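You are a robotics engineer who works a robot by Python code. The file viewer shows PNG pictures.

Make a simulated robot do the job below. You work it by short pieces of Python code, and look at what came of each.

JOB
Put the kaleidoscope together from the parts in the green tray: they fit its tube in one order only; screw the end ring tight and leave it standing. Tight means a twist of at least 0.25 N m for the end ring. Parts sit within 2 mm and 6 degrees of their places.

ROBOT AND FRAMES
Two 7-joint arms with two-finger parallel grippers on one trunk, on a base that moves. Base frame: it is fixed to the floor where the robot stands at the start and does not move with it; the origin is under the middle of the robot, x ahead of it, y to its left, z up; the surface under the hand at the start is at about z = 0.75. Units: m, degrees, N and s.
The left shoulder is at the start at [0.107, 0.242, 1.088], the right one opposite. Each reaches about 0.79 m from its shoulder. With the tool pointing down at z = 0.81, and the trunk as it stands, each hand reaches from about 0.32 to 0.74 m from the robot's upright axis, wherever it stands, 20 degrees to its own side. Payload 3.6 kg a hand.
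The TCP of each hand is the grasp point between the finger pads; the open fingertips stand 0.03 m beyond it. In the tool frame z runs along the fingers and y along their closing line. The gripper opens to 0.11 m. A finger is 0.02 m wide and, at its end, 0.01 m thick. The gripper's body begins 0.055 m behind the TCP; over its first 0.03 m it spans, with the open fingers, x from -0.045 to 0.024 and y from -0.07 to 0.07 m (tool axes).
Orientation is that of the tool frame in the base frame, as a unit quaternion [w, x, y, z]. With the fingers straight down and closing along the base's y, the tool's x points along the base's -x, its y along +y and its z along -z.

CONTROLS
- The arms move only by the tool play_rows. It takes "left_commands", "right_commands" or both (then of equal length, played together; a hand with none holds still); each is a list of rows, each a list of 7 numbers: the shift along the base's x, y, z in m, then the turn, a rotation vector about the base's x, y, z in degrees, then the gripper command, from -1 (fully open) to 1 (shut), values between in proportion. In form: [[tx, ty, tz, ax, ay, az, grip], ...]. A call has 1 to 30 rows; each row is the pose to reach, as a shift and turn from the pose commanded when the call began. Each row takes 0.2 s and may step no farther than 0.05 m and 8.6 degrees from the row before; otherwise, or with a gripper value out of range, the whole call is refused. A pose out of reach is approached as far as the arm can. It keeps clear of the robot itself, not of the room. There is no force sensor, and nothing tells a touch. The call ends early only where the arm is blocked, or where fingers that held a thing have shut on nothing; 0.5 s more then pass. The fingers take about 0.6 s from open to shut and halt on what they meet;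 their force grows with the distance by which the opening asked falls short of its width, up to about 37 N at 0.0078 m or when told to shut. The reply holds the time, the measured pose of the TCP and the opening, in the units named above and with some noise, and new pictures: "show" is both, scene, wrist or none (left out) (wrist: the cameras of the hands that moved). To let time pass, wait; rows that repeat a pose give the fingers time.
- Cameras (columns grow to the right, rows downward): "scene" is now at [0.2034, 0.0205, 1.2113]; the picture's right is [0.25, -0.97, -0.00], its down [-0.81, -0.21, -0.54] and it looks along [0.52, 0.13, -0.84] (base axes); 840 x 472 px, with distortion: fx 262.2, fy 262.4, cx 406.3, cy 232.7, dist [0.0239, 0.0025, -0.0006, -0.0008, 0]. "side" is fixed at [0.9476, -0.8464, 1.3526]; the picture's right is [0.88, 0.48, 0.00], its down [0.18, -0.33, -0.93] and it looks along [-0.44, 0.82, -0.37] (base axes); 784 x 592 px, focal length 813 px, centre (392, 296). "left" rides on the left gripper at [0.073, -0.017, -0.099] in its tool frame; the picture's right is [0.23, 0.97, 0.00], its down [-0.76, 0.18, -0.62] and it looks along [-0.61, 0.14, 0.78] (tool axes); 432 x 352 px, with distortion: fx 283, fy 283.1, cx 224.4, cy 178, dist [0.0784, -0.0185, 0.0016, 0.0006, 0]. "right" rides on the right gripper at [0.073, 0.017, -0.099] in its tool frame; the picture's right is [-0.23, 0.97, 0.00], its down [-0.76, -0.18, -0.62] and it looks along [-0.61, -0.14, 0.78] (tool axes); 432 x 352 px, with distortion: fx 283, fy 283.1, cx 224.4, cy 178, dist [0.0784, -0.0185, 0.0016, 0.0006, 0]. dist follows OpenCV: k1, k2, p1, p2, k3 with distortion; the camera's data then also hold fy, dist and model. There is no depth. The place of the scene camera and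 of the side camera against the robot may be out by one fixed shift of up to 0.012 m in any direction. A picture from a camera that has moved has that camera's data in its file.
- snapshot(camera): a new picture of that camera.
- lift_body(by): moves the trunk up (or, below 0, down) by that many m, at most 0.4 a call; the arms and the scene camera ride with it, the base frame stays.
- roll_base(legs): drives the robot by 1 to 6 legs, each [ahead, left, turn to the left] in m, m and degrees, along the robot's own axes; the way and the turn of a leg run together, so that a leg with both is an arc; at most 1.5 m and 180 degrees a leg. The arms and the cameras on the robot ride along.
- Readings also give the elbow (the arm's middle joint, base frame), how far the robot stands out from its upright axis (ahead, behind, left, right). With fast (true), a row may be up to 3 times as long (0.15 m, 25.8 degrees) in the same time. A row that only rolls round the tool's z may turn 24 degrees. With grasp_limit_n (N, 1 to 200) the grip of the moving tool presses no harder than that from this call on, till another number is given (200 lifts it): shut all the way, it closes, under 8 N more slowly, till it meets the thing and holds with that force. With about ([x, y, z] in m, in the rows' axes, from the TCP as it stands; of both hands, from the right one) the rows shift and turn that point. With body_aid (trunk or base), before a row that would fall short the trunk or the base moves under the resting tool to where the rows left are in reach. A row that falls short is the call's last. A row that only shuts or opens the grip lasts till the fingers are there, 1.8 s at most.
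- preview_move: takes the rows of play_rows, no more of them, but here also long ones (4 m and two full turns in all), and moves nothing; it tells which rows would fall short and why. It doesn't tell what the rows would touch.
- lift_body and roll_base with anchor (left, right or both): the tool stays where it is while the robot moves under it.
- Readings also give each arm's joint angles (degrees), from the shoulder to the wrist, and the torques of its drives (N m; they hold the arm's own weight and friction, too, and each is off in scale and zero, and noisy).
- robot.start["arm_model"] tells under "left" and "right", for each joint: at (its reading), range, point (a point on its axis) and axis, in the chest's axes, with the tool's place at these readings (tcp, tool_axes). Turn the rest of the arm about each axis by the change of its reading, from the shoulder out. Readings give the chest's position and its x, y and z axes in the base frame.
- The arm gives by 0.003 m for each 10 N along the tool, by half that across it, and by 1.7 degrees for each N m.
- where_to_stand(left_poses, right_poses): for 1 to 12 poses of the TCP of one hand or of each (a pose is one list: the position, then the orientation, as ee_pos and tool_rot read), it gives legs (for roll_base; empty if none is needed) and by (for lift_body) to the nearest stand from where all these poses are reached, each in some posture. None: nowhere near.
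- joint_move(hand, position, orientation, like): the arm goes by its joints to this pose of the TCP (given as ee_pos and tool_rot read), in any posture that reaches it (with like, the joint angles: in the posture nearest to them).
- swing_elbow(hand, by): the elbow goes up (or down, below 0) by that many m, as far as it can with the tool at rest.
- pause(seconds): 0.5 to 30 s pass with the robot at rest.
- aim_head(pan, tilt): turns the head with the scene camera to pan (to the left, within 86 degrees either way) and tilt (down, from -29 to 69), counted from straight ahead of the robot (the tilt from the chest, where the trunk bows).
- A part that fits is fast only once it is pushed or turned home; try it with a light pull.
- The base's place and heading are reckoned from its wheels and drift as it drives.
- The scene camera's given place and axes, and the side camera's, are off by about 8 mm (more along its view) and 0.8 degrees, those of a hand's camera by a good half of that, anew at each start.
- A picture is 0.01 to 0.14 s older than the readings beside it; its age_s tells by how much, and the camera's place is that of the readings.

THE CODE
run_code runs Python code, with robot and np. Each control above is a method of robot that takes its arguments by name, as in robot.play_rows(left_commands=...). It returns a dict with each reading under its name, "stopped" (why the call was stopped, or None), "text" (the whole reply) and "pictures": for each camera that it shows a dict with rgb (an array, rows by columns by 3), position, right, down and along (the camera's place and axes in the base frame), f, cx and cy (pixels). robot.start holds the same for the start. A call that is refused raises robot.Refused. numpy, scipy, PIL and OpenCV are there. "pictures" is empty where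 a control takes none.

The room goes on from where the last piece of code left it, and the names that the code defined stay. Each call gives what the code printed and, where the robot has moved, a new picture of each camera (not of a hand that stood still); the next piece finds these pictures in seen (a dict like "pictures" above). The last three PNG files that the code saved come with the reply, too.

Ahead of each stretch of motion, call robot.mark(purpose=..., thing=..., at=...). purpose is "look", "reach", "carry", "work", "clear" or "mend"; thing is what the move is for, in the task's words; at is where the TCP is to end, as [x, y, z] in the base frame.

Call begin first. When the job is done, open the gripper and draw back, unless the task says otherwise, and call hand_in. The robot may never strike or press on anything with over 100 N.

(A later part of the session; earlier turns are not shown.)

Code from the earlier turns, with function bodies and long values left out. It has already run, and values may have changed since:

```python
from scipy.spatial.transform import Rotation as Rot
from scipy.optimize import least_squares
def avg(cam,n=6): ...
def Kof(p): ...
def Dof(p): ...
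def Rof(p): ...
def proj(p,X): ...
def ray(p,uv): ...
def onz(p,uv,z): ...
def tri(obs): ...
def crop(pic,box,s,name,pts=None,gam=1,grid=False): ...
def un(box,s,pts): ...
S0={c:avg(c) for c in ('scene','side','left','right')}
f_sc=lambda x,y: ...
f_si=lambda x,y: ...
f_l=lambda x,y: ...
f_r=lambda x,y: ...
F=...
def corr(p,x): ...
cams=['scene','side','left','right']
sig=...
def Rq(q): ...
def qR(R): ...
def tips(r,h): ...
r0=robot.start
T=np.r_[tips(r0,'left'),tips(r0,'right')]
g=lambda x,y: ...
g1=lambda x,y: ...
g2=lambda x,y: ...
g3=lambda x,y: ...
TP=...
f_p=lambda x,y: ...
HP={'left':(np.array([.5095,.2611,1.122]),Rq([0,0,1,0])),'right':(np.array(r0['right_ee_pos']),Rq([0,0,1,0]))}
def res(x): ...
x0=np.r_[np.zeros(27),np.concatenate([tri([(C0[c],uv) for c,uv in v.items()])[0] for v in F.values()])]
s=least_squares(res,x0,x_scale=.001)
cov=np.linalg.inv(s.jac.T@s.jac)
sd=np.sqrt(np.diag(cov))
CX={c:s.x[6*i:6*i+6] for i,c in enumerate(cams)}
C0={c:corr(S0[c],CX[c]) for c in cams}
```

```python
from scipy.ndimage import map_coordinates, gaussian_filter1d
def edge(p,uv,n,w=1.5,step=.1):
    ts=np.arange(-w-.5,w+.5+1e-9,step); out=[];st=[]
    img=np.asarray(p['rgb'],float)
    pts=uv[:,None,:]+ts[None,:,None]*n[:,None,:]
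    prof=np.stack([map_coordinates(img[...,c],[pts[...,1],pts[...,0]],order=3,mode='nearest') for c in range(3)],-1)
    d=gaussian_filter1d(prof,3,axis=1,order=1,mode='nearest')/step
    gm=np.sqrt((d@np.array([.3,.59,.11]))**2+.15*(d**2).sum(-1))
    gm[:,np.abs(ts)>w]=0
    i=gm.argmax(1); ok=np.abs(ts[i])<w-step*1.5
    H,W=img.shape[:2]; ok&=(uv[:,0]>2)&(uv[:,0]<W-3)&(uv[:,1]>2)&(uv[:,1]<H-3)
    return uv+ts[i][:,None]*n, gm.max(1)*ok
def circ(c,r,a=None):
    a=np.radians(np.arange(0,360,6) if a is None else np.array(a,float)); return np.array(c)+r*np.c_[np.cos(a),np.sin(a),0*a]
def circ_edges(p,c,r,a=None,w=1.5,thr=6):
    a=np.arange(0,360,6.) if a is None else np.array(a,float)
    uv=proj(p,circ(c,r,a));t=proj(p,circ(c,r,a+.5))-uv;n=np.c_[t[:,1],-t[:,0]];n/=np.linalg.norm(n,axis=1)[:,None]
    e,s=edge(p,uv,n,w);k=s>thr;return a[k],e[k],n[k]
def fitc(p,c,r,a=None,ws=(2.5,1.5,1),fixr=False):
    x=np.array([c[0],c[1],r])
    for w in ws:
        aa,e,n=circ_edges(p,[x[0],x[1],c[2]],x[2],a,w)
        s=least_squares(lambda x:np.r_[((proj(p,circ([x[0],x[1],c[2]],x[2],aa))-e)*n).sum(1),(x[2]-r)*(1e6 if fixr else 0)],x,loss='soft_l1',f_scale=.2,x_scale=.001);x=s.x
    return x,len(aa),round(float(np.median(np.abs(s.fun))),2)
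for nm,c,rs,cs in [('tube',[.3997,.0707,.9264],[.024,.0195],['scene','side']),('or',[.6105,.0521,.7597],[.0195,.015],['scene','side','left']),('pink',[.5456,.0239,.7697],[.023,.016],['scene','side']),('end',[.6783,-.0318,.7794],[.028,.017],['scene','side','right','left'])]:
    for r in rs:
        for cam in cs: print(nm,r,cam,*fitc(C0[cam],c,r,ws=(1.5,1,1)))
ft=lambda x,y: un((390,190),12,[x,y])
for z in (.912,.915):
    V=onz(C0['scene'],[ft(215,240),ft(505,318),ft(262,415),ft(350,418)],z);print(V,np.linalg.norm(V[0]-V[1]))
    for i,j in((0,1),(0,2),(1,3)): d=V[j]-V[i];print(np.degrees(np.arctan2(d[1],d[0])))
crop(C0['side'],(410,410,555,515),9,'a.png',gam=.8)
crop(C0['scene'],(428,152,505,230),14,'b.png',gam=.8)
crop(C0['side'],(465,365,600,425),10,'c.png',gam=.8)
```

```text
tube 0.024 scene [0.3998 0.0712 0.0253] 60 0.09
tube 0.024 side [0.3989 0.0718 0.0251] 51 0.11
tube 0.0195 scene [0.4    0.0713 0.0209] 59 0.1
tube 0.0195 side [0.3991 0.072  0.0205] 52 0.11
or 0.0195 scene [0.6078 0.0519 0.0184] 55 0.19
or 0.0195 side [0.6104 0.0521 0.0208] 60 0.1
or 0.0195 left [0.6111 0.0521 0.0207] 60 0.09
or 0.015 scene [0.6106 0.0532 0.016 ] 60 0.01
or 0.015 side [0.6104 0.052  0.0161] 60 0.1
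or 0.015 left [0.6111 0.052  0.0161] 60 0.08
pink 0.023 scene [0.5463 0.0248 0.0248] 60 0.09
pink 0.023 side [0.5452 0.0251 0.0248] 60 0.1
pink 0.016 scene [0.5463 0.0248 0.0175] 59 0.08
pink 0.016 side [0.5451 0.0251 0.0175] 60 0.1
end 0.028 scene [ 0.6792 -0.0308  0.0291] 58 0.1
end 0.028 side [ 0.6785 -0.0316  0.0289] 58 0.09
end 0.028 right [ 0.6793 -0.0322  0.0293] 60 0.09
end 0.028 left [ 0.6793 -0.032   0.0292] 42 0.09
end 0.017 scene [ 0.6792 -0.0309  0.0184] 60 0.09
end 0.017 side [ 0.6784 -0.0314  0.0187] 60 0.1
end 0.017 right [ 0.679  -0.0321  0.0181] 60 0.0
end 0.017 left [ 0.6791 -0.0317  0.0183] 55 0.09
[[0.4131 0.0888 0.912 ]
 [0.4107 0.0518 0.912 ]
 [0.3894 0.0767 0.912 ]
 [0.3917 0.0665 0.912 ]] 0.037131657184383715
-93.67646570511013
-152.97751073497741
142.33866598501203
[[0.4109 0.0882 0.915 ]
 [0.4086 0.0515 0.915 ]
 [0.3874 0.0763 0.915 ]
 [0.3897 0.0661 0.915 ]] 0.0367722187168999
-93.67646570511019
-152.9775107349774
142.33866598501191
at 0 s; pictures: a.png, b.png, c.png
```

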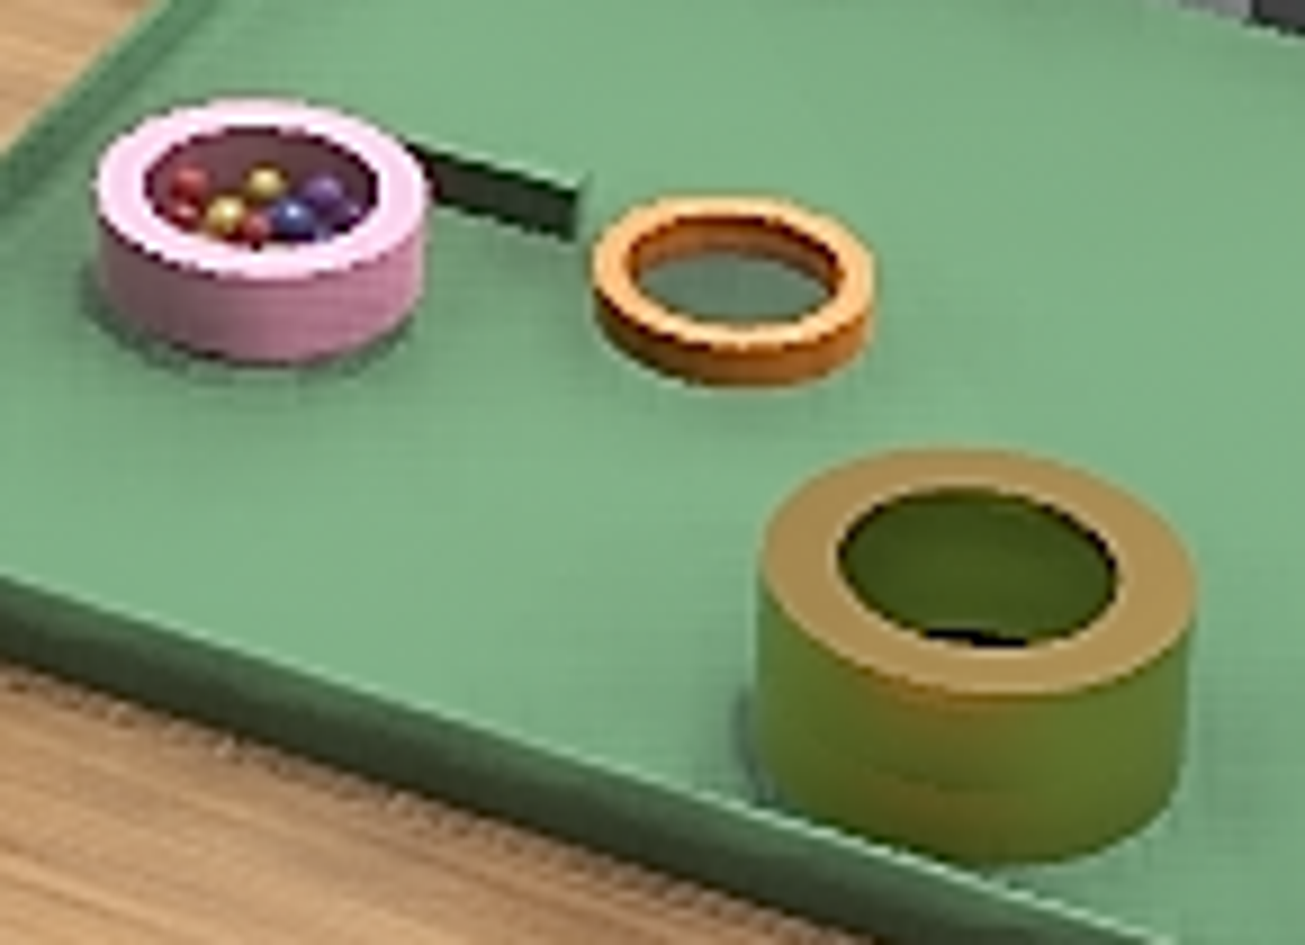

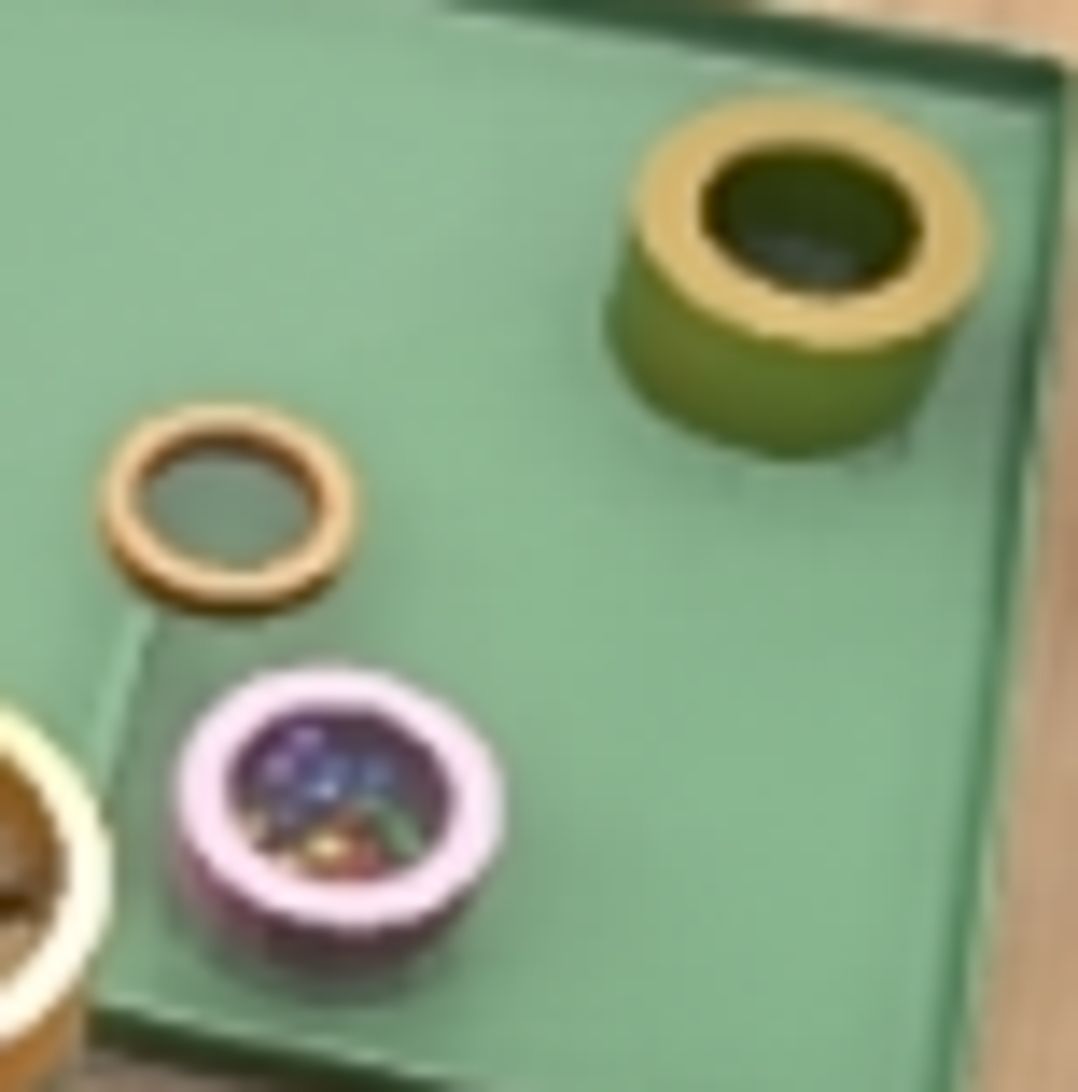

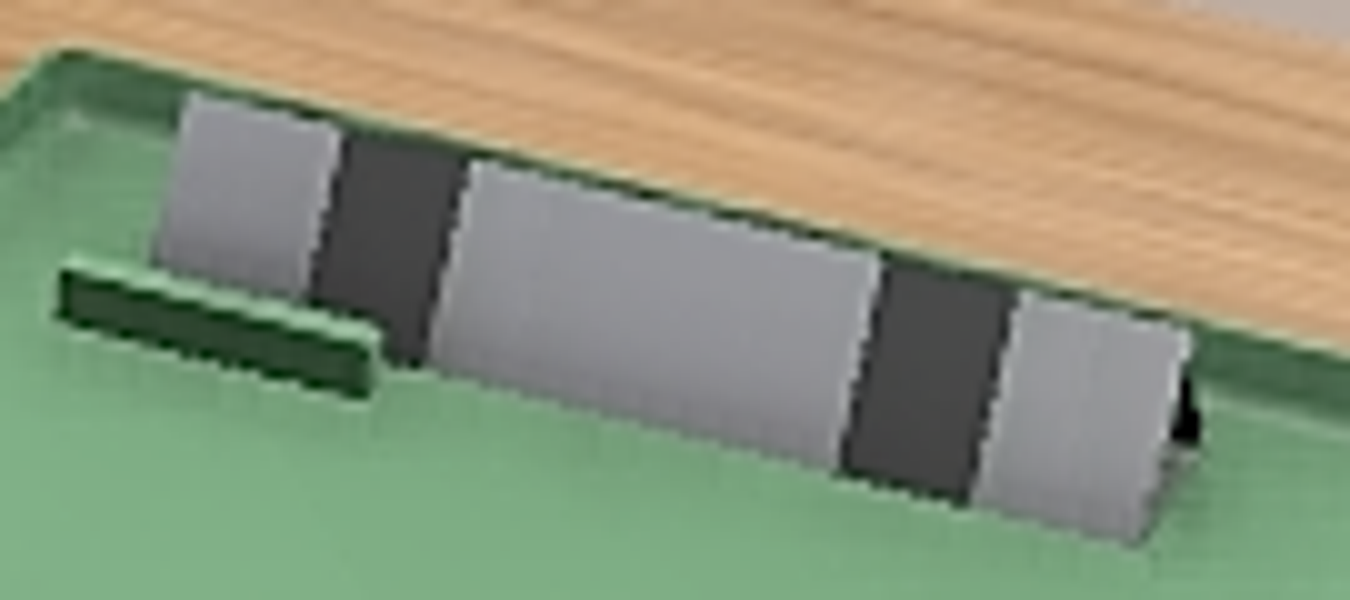

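```python
RD=Rq([0,0,1,0])
def Rz(d): return Rot.from_euler('z',d,degrees=True)
def Ry(d): return Rot.from_euler('y',d,degrees=True)
def down(yaw): return Rz(yaw)*RD
def horiz(az,tilt=0,camup=False):
    # tool z toward azimuth az, tilt deg below horizontal; camera under the hand unless camup
    R=Rz(az)*Ry(-(90-tilt))*RD
    return R*Rz(180) if camup else R
print(horiz(-123).as_matrix())
ST=dict(robot.start)
def pose(h): return np.array(ST[h+'_ee_pos']),Rq(ST[h+'_tool_rot'])
def prev(h,wps,g=-1):
    p,R=pose(h)
    rows=[list(map(float,np.r_[np.array(q)-p,(Q*R.inv()).as_rotvec(degrees=True),g])) for q,Q in wps]
    try:
        r=robot.preview_move(**{h+'_commands':rows}); print(r['text']); return r
    except robot.Refused as e: print('refused',e)
r=prev('left',[([.685,.189,.85],down(0)),([.685,.189,.783],down(0)),([.65,.189,.9],down(0)),([.55,.189,1.05],horiz(-50,45)),([.41,.09,1.09],horiz(-123)),([.41,.09,.94],horiz(-123)),([.41,.09,.85],horiz(-110,20))])
print(r.keys())
r=prev('right',[([.611,.052,.85],down(30)),([.611,.052,.786],down(30)),([.4,.071,.96],down(30)),([.546,.025,.79],down(30)),([.679,-.032,.795],down(30))])
L=[list(p)+qR(R) for p,R in [([.685,.189,.783],down(0)),([.685,.189,.85],down(0)),([.41,.09,1.09],horiz(-123)),([.41,.09,.94],horiz(-123)),([.41,.09,.85],horiz(-110,20))]]
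Rr=[list(p)+qR(R) for p,R in [([.611,.052,.786],down(30)),([.4,.071,.96],down(30)),([.546,.025,.79],down(30)),([.679,-.032,.795],down(30))]]
print(robot.where_to_stand(left_poses=L,right_poses=Rr)['text'])
```

```text
[[ 0.      0.8387 -0.5446]
 [ 0.     -0.5446 -0.8387]
 [-1.      0.     -0.    ]]
left hand would fall short: row 5, 6 (row 5: joint 5 at its end (1 is at the shoulder); short by 0.012 m and 6.0 degrees; another posture of the arm reaches the last pose; with body_aid the robot looks for a place from which the rows are in reach)
dict_keys(['stopped', 'text', 'left hand would fall short', 'pictures'])
right hand would fall short: row 1, 2, 3, 5 (row 1: joint 7 at its end (1 is at the shoulder); short by 0.054 m and 5.0 degrees; the last pose is in reach with the trunk moved by -0.15 m; with body_aid the robot looks for a place from which the rows are in reach)
legs: [[0.075, 0.075, 0.0]]
by: -0.1
at 0 s; pictures: scene, side
```

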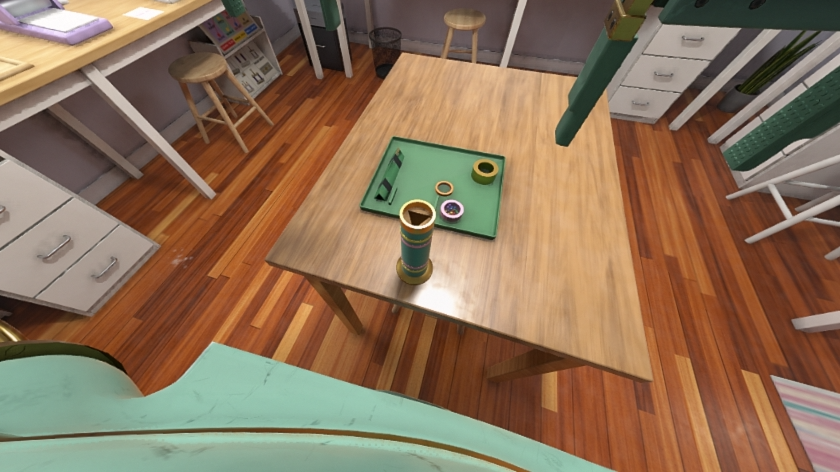

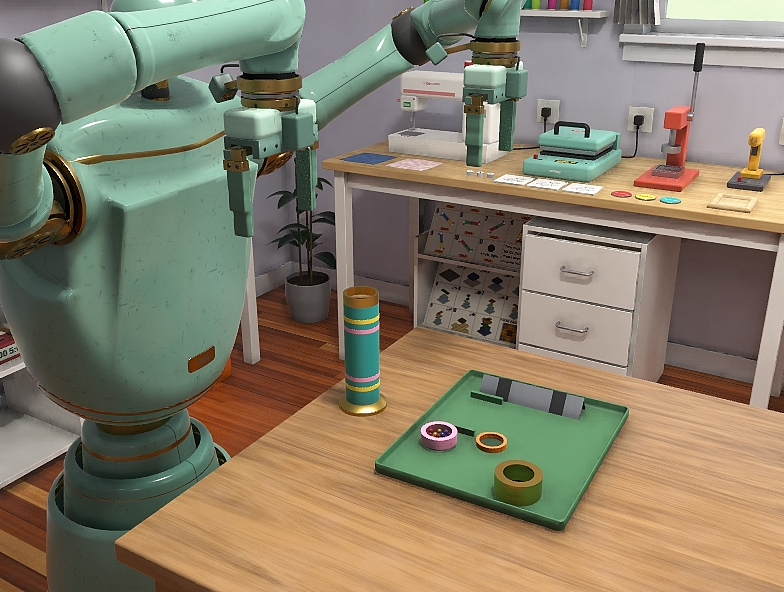

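```python
AM=robot.start['arm_model']
def chest(r=None):
    r=r or ST; A=np.array(r['chest axes']).T; u,_,vt=np.linalg.svd(A); return np.array(r['chest position']),u@vt
def rotm(a,t):
    K=np.array([[0,-a[2],a[1]],[a[2],0,-a[0]],[-a[1],a[0],0]]);return np.eye(3)+np.sin(t)*K+(1-np.cos(t))*K@K
for h in AM:
    m=AM[h]; m['A']=np.array(m['axis'])/np.linalg.norm(m['axis'],axis=1)[:,None]; m['P']=np.array(m['point'])
def fk(h,q,ch=None,full=False):
    m=AM[h];t,R=ch or chest();t=t.copy();pts=[];ax=[]
    for i in range(7):
        pts.append(R@m['P'][i]+t);ax.append(R@m['A'][i])
        Ri=rotm(m['A'][i],np.radians(q[i]-m['at'][i]));t=t+R@(m['P'][i]-Ri@m['P'][i]);R=R@Ri
    p=R@np.array(m['tcp'])+t;Rt=R@np.array(m['tool_axes']).T
    return (p,Rt,np.array(pts),np.array(ax)) if full else (p,Rt)
def jac(h,q,ch=None):
    p,R,pts,ax=fk(h,q,ch,True);return np.r_[np.cross(ax,p-pts).T,ax.T],p,R,pts
def ik(h,q,pt,Rt,ch,it=60):
    q=np.array(q,float);rg=np.array(AM[h]['range']);Wt=np.diag([1,1,1,.2,.2,.2])
    for k in range(it):
        J,p,R,pts=jac(h,q,ch);e=Wt@np.r_[pt-p,Rot.from_matrix(Rt@R.T).as_rotvec()];J=Wt@J
        if np.linalg.norm(e)<1e-4:break
        for _ in range(3):
            dq=np.degrees(J.T@np.linalg.solve(J@J.T+1e-4*np.eye(6),e))
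            bad=((q>=rg[:,1]-1e-6)&(dq>0))|((q<=rg[:,0]+1e-6)&(dq<0))
            if not bad.any():break
            J[:,bad]=0
        dq*=min(1,15/max(np.abs(dq).max(),1e-9));q=np.clip(q+dq,rg[:,0],rg[:,1])
    return q,np.linalg.norm(e),pts
def track(h,wps,ch,q=None):
    q=np.array(ST[h+'_joint angles'] if q is None else q,float);p,R=fk(h,q,ch);R=Rot.from_matrix(R)
    for pt,Rt in wps:
        me=0
        for u in np.linspace(0,1,15)[1:]:
            q,e,pts=ik(h,q,p+(np.array(pt)-p)*u,(Rot.from_rotvec((Rt*R.inv()).as_rotvec()*u)*R).as_matrix(),ch);me=max(me,e)
        p,R=np.array(pt),Rt;print(p,q.round(),round(me,4),round(e,4),'elbow',pts[3].round(2))
    return q
ch=chest();print(fk('left',ST['left_joint angles'])[0])
WL=[([.685,.189,.85],down(0)),([.685,.189,.783],down(0)),([.65,.189,.9],down(0)),([.55,.189,1.05],horiz(-50,45)),([.41,.09,1.09],horiz(-123)),([.41,.09,.94],horiz(-123)),([.41,.09,.85],horiz(-110,20))]
WR=[([.611,.052,.786],down(0)),([.4,.071,.96],down(0)),([.546,.025,.79],down(-30)),([.679,-.032,.795],down(0)),([.4,.071,.96],down(0)),([.4,.071,.96],down(-120)),([.4,.071,.96],down(-240))]
for d in ([0,0,0],[.04,0,0],[.04,.07,0],[0,.07,-.05]):
    print('base',d);c2=(ch[0]+d,ch[1]);track('left',WL,c2);print();track('right',WR,c2)
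print('all postures')
rng=np.random.default_rng(0)
for pt,Rt in (WL[1],WL[4]):
    sol=[]
    for k in range(40):
        rg=np.array(AM['left']['range']);q,e,pts=ik('left',rng.uniform(rg[:,0],rg[:,1]),np.array(pt),Rt.as_matrix(),ch,100)
        if e<1e-3: sol.append(np.r_[q.round(),pts[3].round(2)])
    print(np.array(sorted(sol,key=lambda s:(s[5]>0,s[4]))))
```

```text
01 0.0001 elbow [0.42 0.27 1.04]
[0.65  0.189 0.9  ] [ 110.   23. -102.   62.  131. -101.   69.] 0.0001 0.0001 elbow [0.4  0.34 1.11]
[0.55  0.189 1.05 ] [109.  62. -78. 115. 115. -69.  25.] 0.0 0.0 elbow [0.28 0.5  1.11]
[0.41 0.09 1.09] [  55.   20.  -15.  107.  164. -109.   -6.] 0.0154 0.0154 elbow [0.32 0.29 0.87]
[0.41 0.09 0.94] [  41.   25.  -23.  100.  164. -115.  -28.] 0.0155 0.0059 elbow [0.26 0.34 0.83]
[0.41 0.09 0.85] [  31.   23.  -17.  107.  138. -116.  -27.] 0.0001 0.0 elbow [0.22 0.36 0.82]

[0.611 0.052 0.786] [  96.  -15. -107.   31. -108.   91. -160.] 0.0001 0.0001 elbow [ 0.4  -0.13  1.04]
[0.4   0.071 0.96 ] [ 119.    1.  -93.   99. -107.  102. -114.] 0.0 0.0 elbow [ 0.41 -0.22  1.17]
[0.546 0.025 0.79 ] [  99.    2. -104.   70. -116.   89. -107.] 0.0 0.0 elbow [ 0.42 -0.22  1.06]
[ 0.679 -0.032  0.795] [ 100.  -10. -120.   24.  -90.   85. -172.] 0.0141 0.0141 elbow [ 0.41 -0.16  1.05]
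[0.4   0.071 0.96 ] [ 131.   -1. -104.   99.  -90.   86. -112.] 0.0019 0.0 elbow [ 0.39 -0.21  1.22]
[0.4   0.071 0.96 ] [ 131.   -1. -105.   99.  -89.   86.    8.] 0.0 0.0 elbow [ 0.39 -0.21  1.22]
[0.4   0.071 0.96 ] [ 132.   -1. -105.   99.  -89.   85.  128.] 0.0 0.0 elbow [ 0.39 -0.21  1.23]
base [0.04, 0, 0]
[0.685 0.189 0.85 ] [ 105.   24. -102.   63.  125.  -96.   67.] 0.0 0.0 elbow [0.44 0.34 1.09]
[0.685 0.189 0.783] [  98.   22. -103.   58.  119.  -88.   63.] 0.0 0.0 elbow [0.44 0.33 1.05]
[0.65  0.189 0.9  ] [ 112.   30. -103.   77.  129.  -99.   76.] 0.0001 0.0001 elbow [0.43 0.37 1.12]
[0.55  0.189 1.05 ] [111.  66. -78. 124. 114. -69.  29.] 0.0 0.0 elbow [0.3  0.52 1.11]
[0.41 0.09 1.09] [  51.   18.  -12.  117.  164. -109.    0.] 0.0029 0.0029 elbow [0.35 0.33 0.87]
[0.41 0.09 0.94] [  34.   24.  -19.  109.  163. -115.  -24.] 0.0029 0.0 elbow [0.27 0.36 0.83]
[0.41 0.09 0.85] [  24.   24.  -15.  116.  136. -114.  -25.] 0.0001 0.0 elbow [0.22 0.36 0.81]

[0.611 0.052 0.786] [  99.   -7. -106.   54. -111.   88. -145.] 0.0001 0.0001 elbow [ 0.45 -0.18  1.05]
[0.4   0.071 0.96 ] [ 119.    0.  -91.  106. -108.  103. -107.] 0.0 0.0 elbow [ 0.45 -0.21  1.17]
[0.546 0.025 0.79 ] [  99.    5. -104.   82. -119.   89.  -99.] 0.0 0.0 elbow [ 0.46 -0.24  1.06]
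[ 0.679 -0.032  0.795] [  99.   -2. -107.   42. -107.   90. -163.] 0.0 0.0 elbow [ 0.46 -0.2   1.05]
[0.4   0.071 0.96 ] [ 119.    0.  -91.  106. -108.  102. -107.] 0.0001 0.0 elbow [ 0.45 -0.21  1.17]
[0.4   0.071 0.96 ] [ 109.   -0.  -83.  106. -123.  118.    8.] 0.0001 0.0001 elbow [ 0.46 -0.21  1.12]
[0.4   0.071 0.96 ] [  96.   -3.  -72.  106. -148.  142.  112.] 0.0001 0.0 elbow [ 0.46 -0.2   1.05]
base [0.04, 0.07, 0]
[0.685 0.189 0.85 ] [ 105.   14. -103.   58.  126.  -96.   72.] 0.0 0.0 elbow [0.46 0.36 1.09]
[0.685 0.189 0.783] [  98.   12. -104.   53.  120.  -89.   67.] 0.0 0.0 elbow [0.46 0.35 1.05]
[0.65  0.189 0.9  ] [ 112.   20. -104.   73.  131.  -98.   81.] 0.0001 0.0001 elbow [0.45 0.39 1.13]
[0.55  0.189 1.05 ] [112.  55. -80. 125. 105. -70.  44.] 0.0 0.0 elbow [0.35 0.55 1.12]
[0.41 0.09 1.09] [ 70.  34. -47. 115. 164. -74. -35.] 0.0 0.0 elbow [0.38 0.47 0.95]
[0.41 0.09 0.94] [ 53.  34. -52. 108. 159. -82. -52.] 0.0 0.0 elbow [0.33 0.47 0.89]
[0.41 0.09 0.85] [ 49.  40. -57. 115. 129. -67. -46.] 0.0 0.0 elbow [0.31 0.49 0.89]

[0.611 0.052 0.786] [ 100.    7. -106.   69. -113.   87. -142.] 0.0 0.0 elbow [ 0.46 -0.18  1.06]
[0.4   0.071 0.96 ] [ 119.   13.  -91.  119. -108.  103. -107.] 0.0 0.0 elbow [ 0.45 -0.21  1.17]
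[0.546 0.025 0.79 ] [ 100.   17. -104.   92. -121.   89. -100.] 0.0 0.0 elbow [ 0.45 -0.24  1.06]
[ 0.679 -0.032  0.795] [ 101.   11. -107.   55. -108.   88. -162.] 0.0 0.0 elbow [ 0.46 -0.2   1.06]
[0.4   0.071 0.96 ] [ 119.   13.  -91.  119. -108.  102. -107.] 0.0 0.0 elbow [ 0.45 -0.21  1.17]
[0.4   0.071 0.96 ] [ 109.   13.  -82.  119. -121.  118.    8.] 0.0001 0.0001 elbow [ 0.46 -0.21  1.12]
[0.4   0.071 0.96 ] [  95.    9.  -70.  119. -145.  143.  112.] 0.0001 0.0 elbow [ 0.46 -0.19  1.05]
base [0, 0.07, -0.05]
[0.685 0.189 0.85 ] [ 107.    4. -101.   34.  134. -105.   62.] 0.0001 0.0 elbow [0.42 0.31 1.05]
[0.685 0.189 0.783] [ 101.    2. -103.   30.  129.  -97.   57.] 0.0001 0.0001 elbow [0.42 0.3  1.01]
[0.65  0.189 0.9  ] [ 115.   13. -102.   55.  138. -107.   75.] 0.0001 0.0001 elbow [0.41 0.36 1.09]
[0.55  0.189 1.05 ] [116.  49. -77. 112. 114. -76.  38.] 0.0 0.0 elbow [0.33 0.53 1.09]
[0.41 0.09 1.09] [ 74.  25. -38. 104. 164. -85. -22.] 0.0 0.0 elbow [0.37 0.43 0.91]
[0.41 0.09 0.94] [ 55.  26. -41. 102. 160. -92. -37.] 0.0 0.0 elbow [0.31 0.43 0.84]
[0.41 0.09 0.85] [ 50.  32. -44. 111. 132. -83. -33.] 0.0001 0.0 elbow [0.28 0.46 0.83]

[0.611 0.052 0.786] [ 105.    3. -105.   57. -109.   92. -154.] 0.0 0.0 elbow [ 0.42 -0.16  1.03]
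[0.4   0.071 0.96 ] [ 125.   14.  -90.  109. -103.  107. -119.] 0.0 0.0 elbow [ 0.4  -0.22  1.15]
[0.546 0.025 0.79 ] [ 105.   15. -103.   84. -115.   93. -109.] 0.0 0.0 elbow [ 0.42 -0.23  1.04]
[ 0.679 -0.032  0.795] [ 108.    3. -120.   40.  -90.   87. -172.] 0.0063 0.0063 elbow [ 0.42 -0.16  1.05]
[0.4   0.071 0.96 ] [ 138.   12. -103.  109.  -86.   90. -118.] 0.0 0.0 elbow [ 0.37 -0.21  1.21]
[0.4   0.071 0.96 ] [ 140.   12. -106.  109.  -83.   87.    2.] 0.0 0.0 elbow [ 0.36 -0.21  1.22]
[0.4   0.071 0.96 ] [ 145.   10. -111.  109.  -76.   82.  121.] 0.0 0.0 elbow [ 0.35 -0.2   1.24]
all postures
[[ 102.    -18.    127.     33.    -99.    -82.     14.      0.41    0.17    1.06]
 [  78.    -11.     21.     33.     15.   -116.     37.      0.4     0.19    0.98]
 [  77.     -8.     10.     33.     27.   -117.     41.      0.4     0.2     0.97]
 [  77.     -5.     -3.     33.     40.   -118.     45.      0.4     0.22    0.97]
 [  77.     -1.    -15.     33.     52.   -117.     48.      0.4     0.23    0.97]
 [ 101.      8.   -123.     33.    141.    -83.     45.      0.42    0.26    1.06]
 [ 103.      7.   -131.     33.    148.    -81.     43.      0.42    0.26    1.06]
 [  84.      8.    -54.     33.   -163.    108.    164.      0.41    0.26    1.  ]
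 [  84.      8.    -56.     33.   -161.    108.    165.      0.41    0.26    1.  ]
 [  84.      8.    -58.     33.   -159.    107.    166.      0.41    0.26    1.  ]
 [ 106.    -14.    146.     33.     18.     77.    153.      0.41    0.18    1.07]
 [  79.    -13.     29.     33.    110.    114.    138.      0.4     0.18    0.98]
 [  79.    -13.     27.     33.    112.    115.    139.      0.4     0.19    0.98]
 [  78.      1.    -25.     33.    164.    116.    153.      0.4     0.24    0.98]]
[[  94.     51.    -77.    106.   -164.    -81.    -60.      0.32    0.47    1.06]
 [  94.     51.    -77.    106.   -164.    -81.    -59.      0.32    0.47    1.06]
 [  99.     51.    -83.    106.   -161.    -81.    -63.      0.32    0.47    1.07]
 [ 119.     50.   -109.    106.   -146.    -82.    -77.      0.32    0.46    1.14]
 [ -54.    132.     61.    106.   -139.    -83.    -82.      0.32    0.46    1.16]
 [ 133.     45.   -128.    106.   -133.    -86.    -87.      0.32    0.45    1.19]
 [ -34.    147.     31.    106.   -113.    -97.    -98.      0.32    0.4     1.25]
 [  61.     31.    -28.    106.    -69.     99.     99.      0.33    0.39    0.92]
 [  65.     36.    -35.    106.    -62.     93.     96.      0.33    0.41    0.94]
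 [  66.     37.    -37.    106.    -60.     93.     95.      0.33    0.42    0.95]
 [  68.     39.    -39.    106.    -58.     91.     94.      0.33    0.42    0.96]
 [  84.     48.    -63.    106.    -39.     83.     82.      0.32    0.46    1.02]
 [  86.     49.    -66.    106.    -37.     82.     80.      0.32    0.46    1.03]
 [ -66.    129.     77.    106.    -16.     81.     60.      0.32    0.47    1.12]
 [ 116.     51.   -105.    106.    -15.     81.     58.      0.32    0.47    1.13]
 [ 135.     44.   -131.    106.     -1.     87.     41.      0.32    0.44    1.19]
 [ -42.    138.     44.    106.      1.     89.     37.      0.32    0.43    1.21]
 [ -39.    141.     39.    106.      4.     91.     32.      0.32    0.42    1.22]]
at 0 s; pictures: none, as the robot has not moved
```

```python
robot.mark(purpose='reach',thing='mirror prism',at=[.685,.189,.783])
r=robot.roll_base(legs=[[.04,.10,0]]);print(r['text']);ST=r
S1={c:avg(c) for c in cams}; r1=r
r=prev('left',WL);r=prev('right',WR)
```

```text
t: 1.5
left_ee_pos: [0.5499, 0.3628, 1.1223]
left_tool_rot: [0.0, -0.001, 1.0, -0.001]
left_opening: 0.11
left_joint angles: [145.9, 44.8, -108.4, 91.8, 163.9, -126.3, 89.9]
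left_joint torques: [13.99, -4.6, 6.13, -2.63, -0.07, 0.24, -0.03]
left_elbow: [0.3329, 0.5426, 1.2419]
right_ee_pos: [0.4376, -0.0066, 1.1062]
right_tool_rot: [-0.001, -0.001, 1.0, -0.001]
right_opening: 0.1102
right_joint angles: [139.4, 32.9, -89.5, 112.8, -94.9, 118.5, -138.0]
right_joint torques: [12.91, -0.16, 4.58, -3.04, -0.01, 0.27, 0.08]
right_elbow: [0.3743, -0.2842, 1.2472]
trunk travel left (down, up): [-0.206, 0.557]
robot x, y, heading: [0.0396, 0.1003, -0.1]
stands out: [0.562, 0.313, 0.517, 0.444]
chest position: [0.1298, 0.1015, 1.0927]
chest axes: [[0.9695, 0.0003, -0.245], [-0.0005, 1.0, -0.0009], [0.245, 0.0009, 0.9695]]
head pan, tilt: [14.4, 57.2]
every row is in reach
right hand would fall short: row 7 (row 7: joint 7 at its end (1 is at the shoulder); short by 0.001 m and 53.0 degrees; another posture of the arm reaches the last pose; with body_aid the robot looks for a place from which the rows are in reach)
at 2 s; pictures: scene, right, left, side
```

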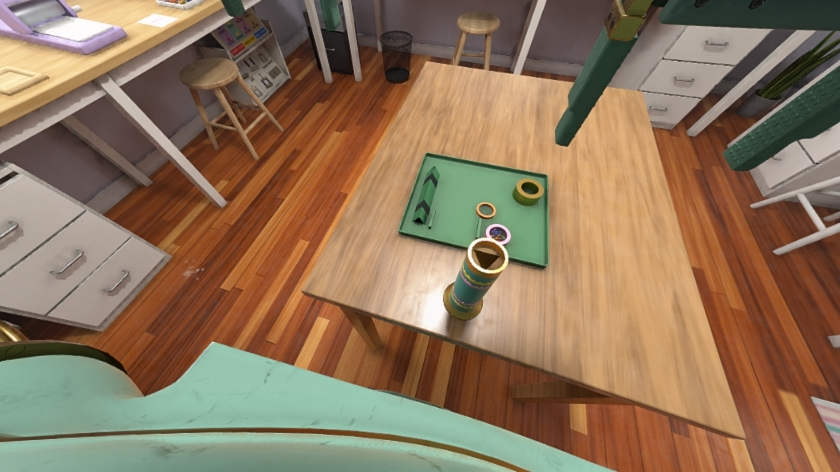

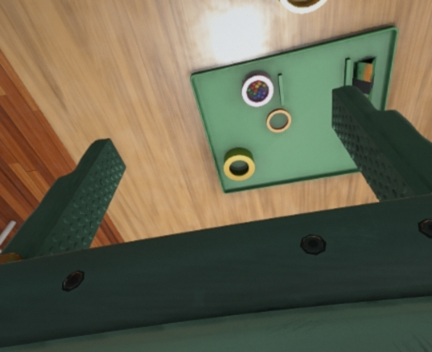

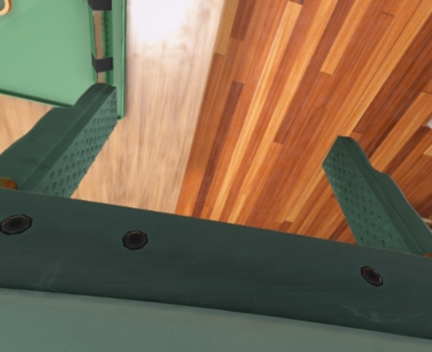

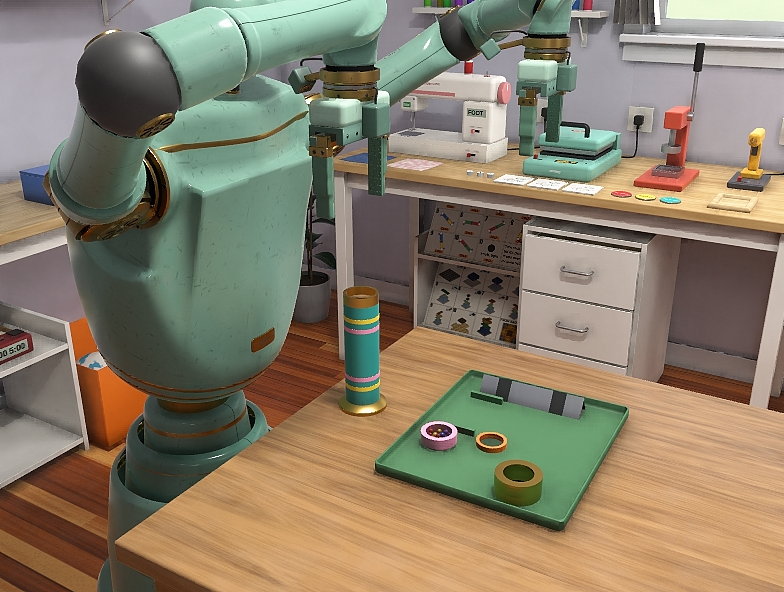

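```python
C1={c:corr(S1[c],CX[c]) for c in cams}
PT={k:s.x[27+3*j:30+3*j] for j,k in enumerate(F)} if len(s.x)>30 else PT
allp=np.array(list(PT.values()))
crop(C1['scene'],(395,148,555,325),7,'a.png',proj(C1['scene'],allp),gam=.8)
crop(C1['right'],(185,0,405,200),6,'b.png',proj(C1['right'],allp),gam=.8)
crop(C1['left'],(0,0,140,130),8,'c.png',proj(C1['left'],allp),gam=.8)
```

```text
at 2 s; pictures: a.png, b.png, c.png
```

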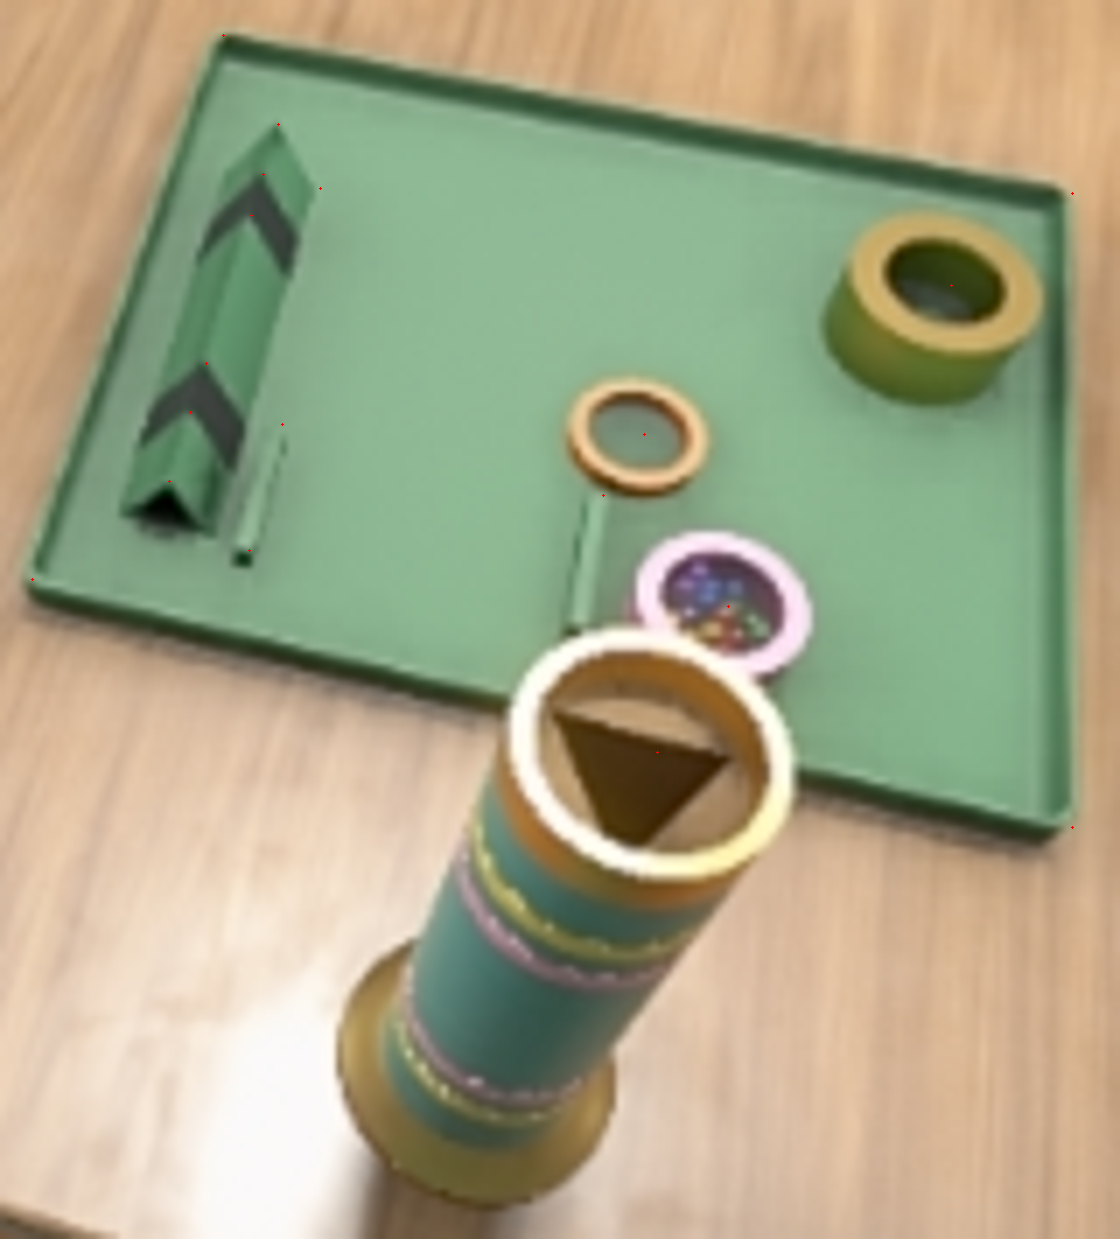

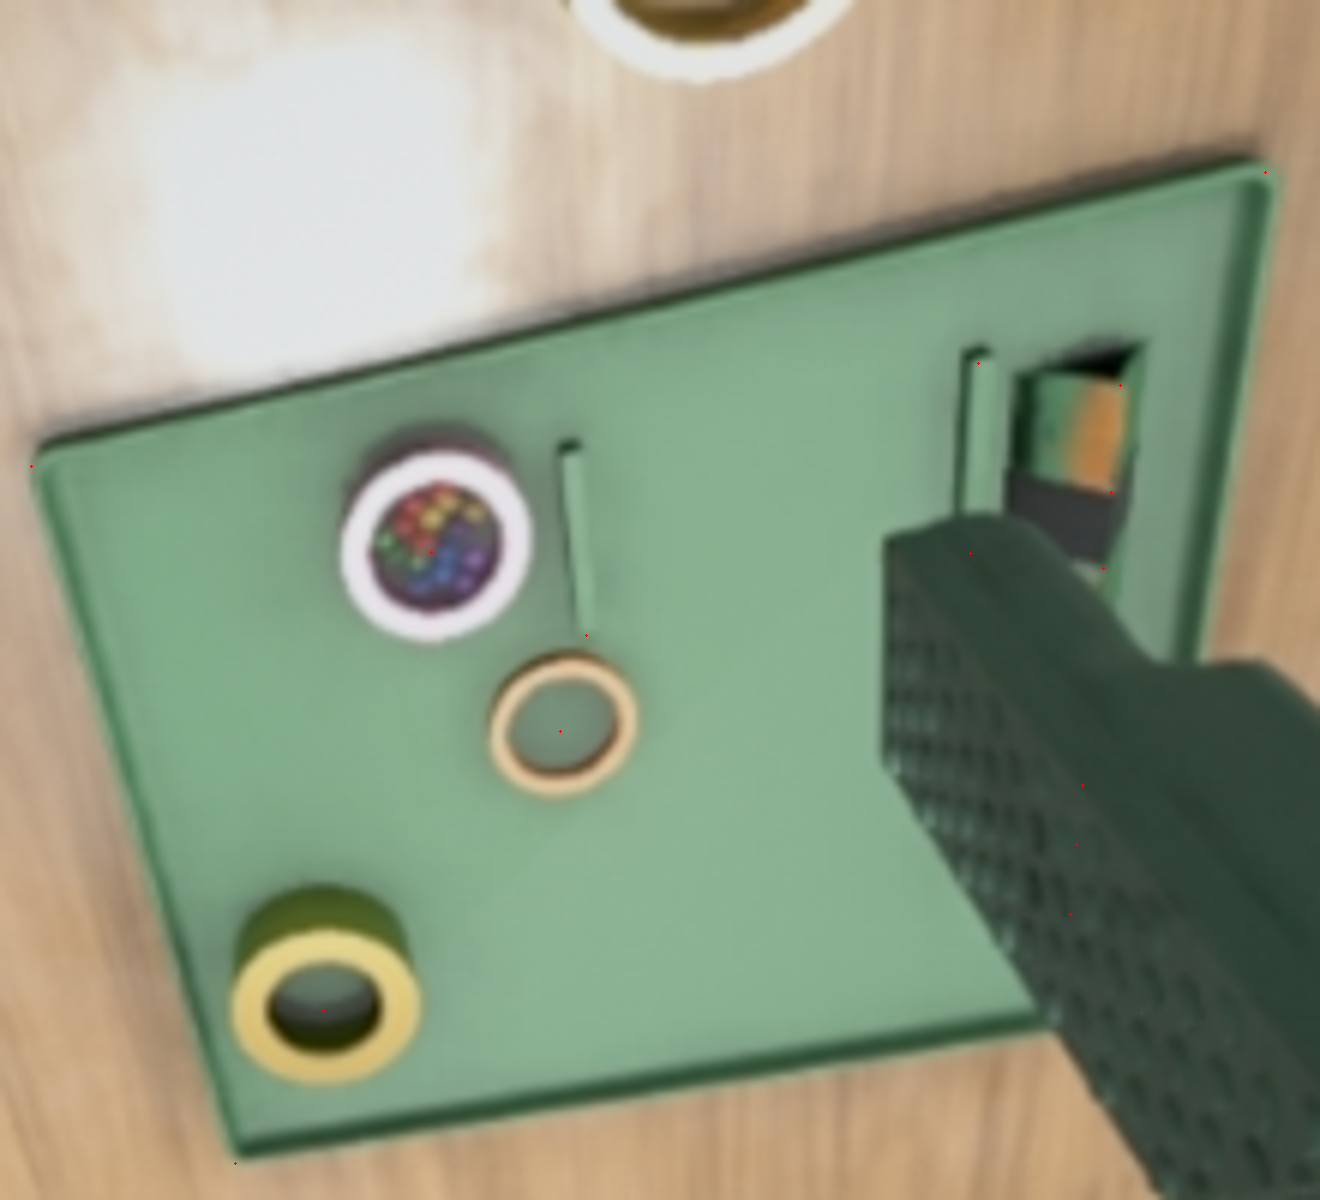

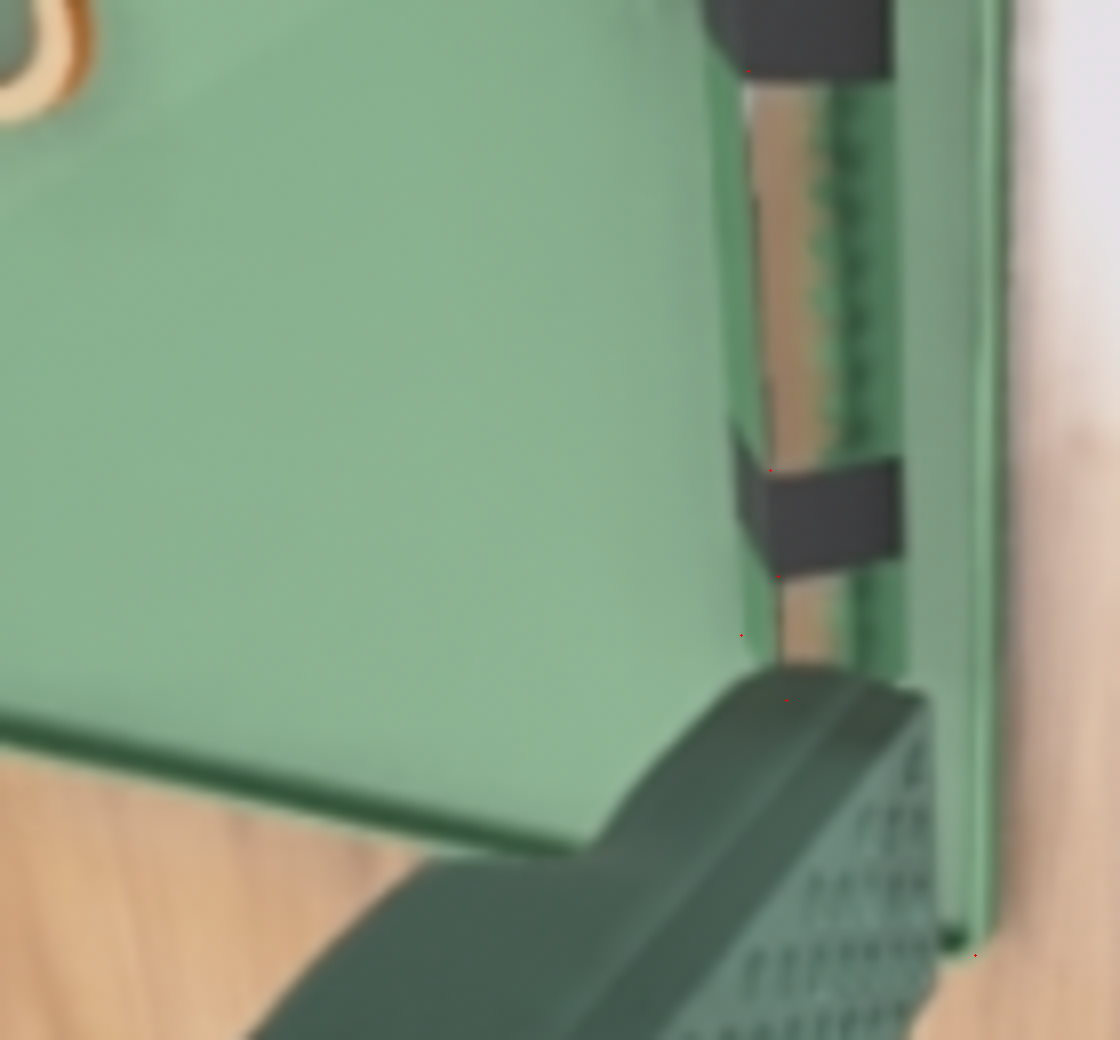

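```python
from scipy.spatial.transform import Slerp
CMD={'left':[np.array([.5499,.3628,1.1223]),down(0),.11],'right':[np.array([.4376,-.0066,1.1062]),down(0),.11]}
gv=lambda w: float(np.clip(1-2*w/.11,-1,1))
def dense(h,wps,v,w,blend):
    P=[CMD[h][0]]+[np.array(a[0],float) for a in wps];Q=[CMD[h][1]]+[a[1] for a in wps];G=[CMD[h][2]]
    for a in wps: G.append(a[2] if len(a)>2 and a[2] is not None else G[-1])
    T=[0]
    for i,a in enumerate(wps):
        vi=a[3] if len(a)>3 else v
        T.append(T[-1]+max(np.linalg.norm(P[i+1]-P[i])/vi,np.degrees((Q[i+1]*Q[i].inv()).magnitude())/w,.05))
    t=np.arange(-blend/2,T[-1]+blend/2+.01,.01);qs=np.array([q.as_quat() for q in Q])
    for i in range(1,len(qs)):
        if qs[i]@qs[i-1]<0: qs[i]*=-1
    qq=Slerp(T,Rot.from_quat(qs))(np.clip(t,0,T[-1])).as_quat()
    for i in range(1,len(qq)):
        if qq[i]@qq[i-1]<0: qq[i]*=-1
    X=np.c_[np.array([np.interp(t,T,c) for c in np.array(P).T]).T,qq,np.interp(t,T,G)]
    from scipy.ndimage import uniform_filter1d
    Y=uniform_filter1d(X,max(1,int(blend/.01)),axis=0,mode='nearest');Y[-1]=X[-1]
    return Y,T[-1]+blend
def go(v=.04,w=7.5,blend=1.5,n=None,dry=False,quiet=False,kw={},**hands):
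    global ST
    D={h:dense(h,wps,v,w,blend) for h,wps in hands.items()}
    N=n or int(np.ceil(max(d[1] for d in D.values())));args={}
    for h,(Y,_) in D.items():
        Z=Y[np.round(np.linspace(0,len(Y)-1,N+1)[1:]).astype(int)]
        args[h+'_commands']=[[float(a) for a in np.r_[z[:3]-CMD[h][0],(Rot.from_quat(z[3:7])*CMD[h][1].inv()).as_rotvec(degrees=True),gv(z[7])]] for z in Z]
    if dry: print(N,'rows:',robot.preview_move(**args)['text']);return args
    r=robot.play_rows(**args,**kw);ST={**ST,**r}
    for h,wps in hands.items():
        CMD[h]=[np.array(wps[-1][0],float),wps[-1][1],D[h][0][-1,7]]
        p,R=pose(h)
        if not quiet: print(h,N,'rows t',r['t'],'pos',p,'err mm',((p-CMD[h][0])*1e3).round(1),'deg',(R*CMD[h][1].inv()).as_rotvec(degrees=True).round(2),'open',r[h+'_opening'],'\n q',r[h+'_joint angles'],'tau',r[h+'_joint torques'])
    if r['stopped']: print('STOPPED',r['stopped'],r['text'])
    return r
robot.mark(purpose='reach',thing='mirror prism',at=[.685,.189,.783])
r=go(left=[([.68,.195,.87],down(0),.044),([.685,.189,.82],down(0),.044,.025)])
print(r['text'])
S2={c:avg(c) for c in ('scene','side','left')};r2=r
C2={c:corr(S2[c],CX[c]) for c in S2}
T=tips(r,'left')
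crop(C2['left'],(0,0,432,270),3,'a.png',proj(C2['left'],np.r_[T,allp]),gam=.7)
crop(C2['side'],(500,320,630,430),9,'b.png',proj(C2['side'],T),gam=.7)
crop(C2['scene'],(395,130,475,235),10,'c.png',proj(C2['scene'],np.r_[T,allp]),gam=.7)
```

```text
left 12 rows t 5.1 pos [0.6846 0.1897 0.8188] err mm [-0.4  0.7 -1.2] deg [ 0.   -0.11  0.34] open 0.0437 
 q [101.6, 8.9, -103.1, 53.0, 123.7, -92.9, 71.8] tau [19.86, -1.32, 5.31, -0.93, -0.16, 0.18, -0.02]
t: 5.1
left_ee_pos: [0.6846, 0.1897, 0.8188]
left_tool_rot: [0.001, -0.003, 1.0, 0.0]
left_opening: 0.0437
left_joint angles: [101.6, 8.9, -103.1, 53.0, 123.7, -92.9, 71.8]
left_joint torques: [19.86, -1.32, 5.31, -0.93, -0.16, 0.18, -0.02]
left_elbow: [0.4574, 0.3632, 1.0695]
right_ee_pos: [0.4373, -0.0081, 1.1069]
right_tool_rot: [-0.001, 0.0, 1.0, 0.0]
right_opening: 0.1102
right_joint angles: [139.4, 32.9, -89.5, 112.8, -94.9, 118.6, -138.0]
right_joint torques: [12.55, -0.33, 4.86, -2.72, -0.03, 0.15, 0.11]
right_elbow: [0.3755, -0.2878, 1.2469]
left joints allow a turn about the tool's z of: [250.0, -120.0]
trunk travel left (down, up): [-0.206, 0.557]
robot x, y, heading: [0.0394, 0.0999, -0.1]
stands out: [0.699, 0.313, 0.336, 0.445]
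chest position: [0.1285, 0.1012, 1.0949]
chest axes: [[0.9696, 0.0002, -0.2447], [-0.0002, 1.0, 0.0], [0.2447, 0.0, 0.9696]]
head pan, tilt: [14.4, 57.2]
at 5 s; pictures: scene, left, side, a.png, b.png, c.png
```

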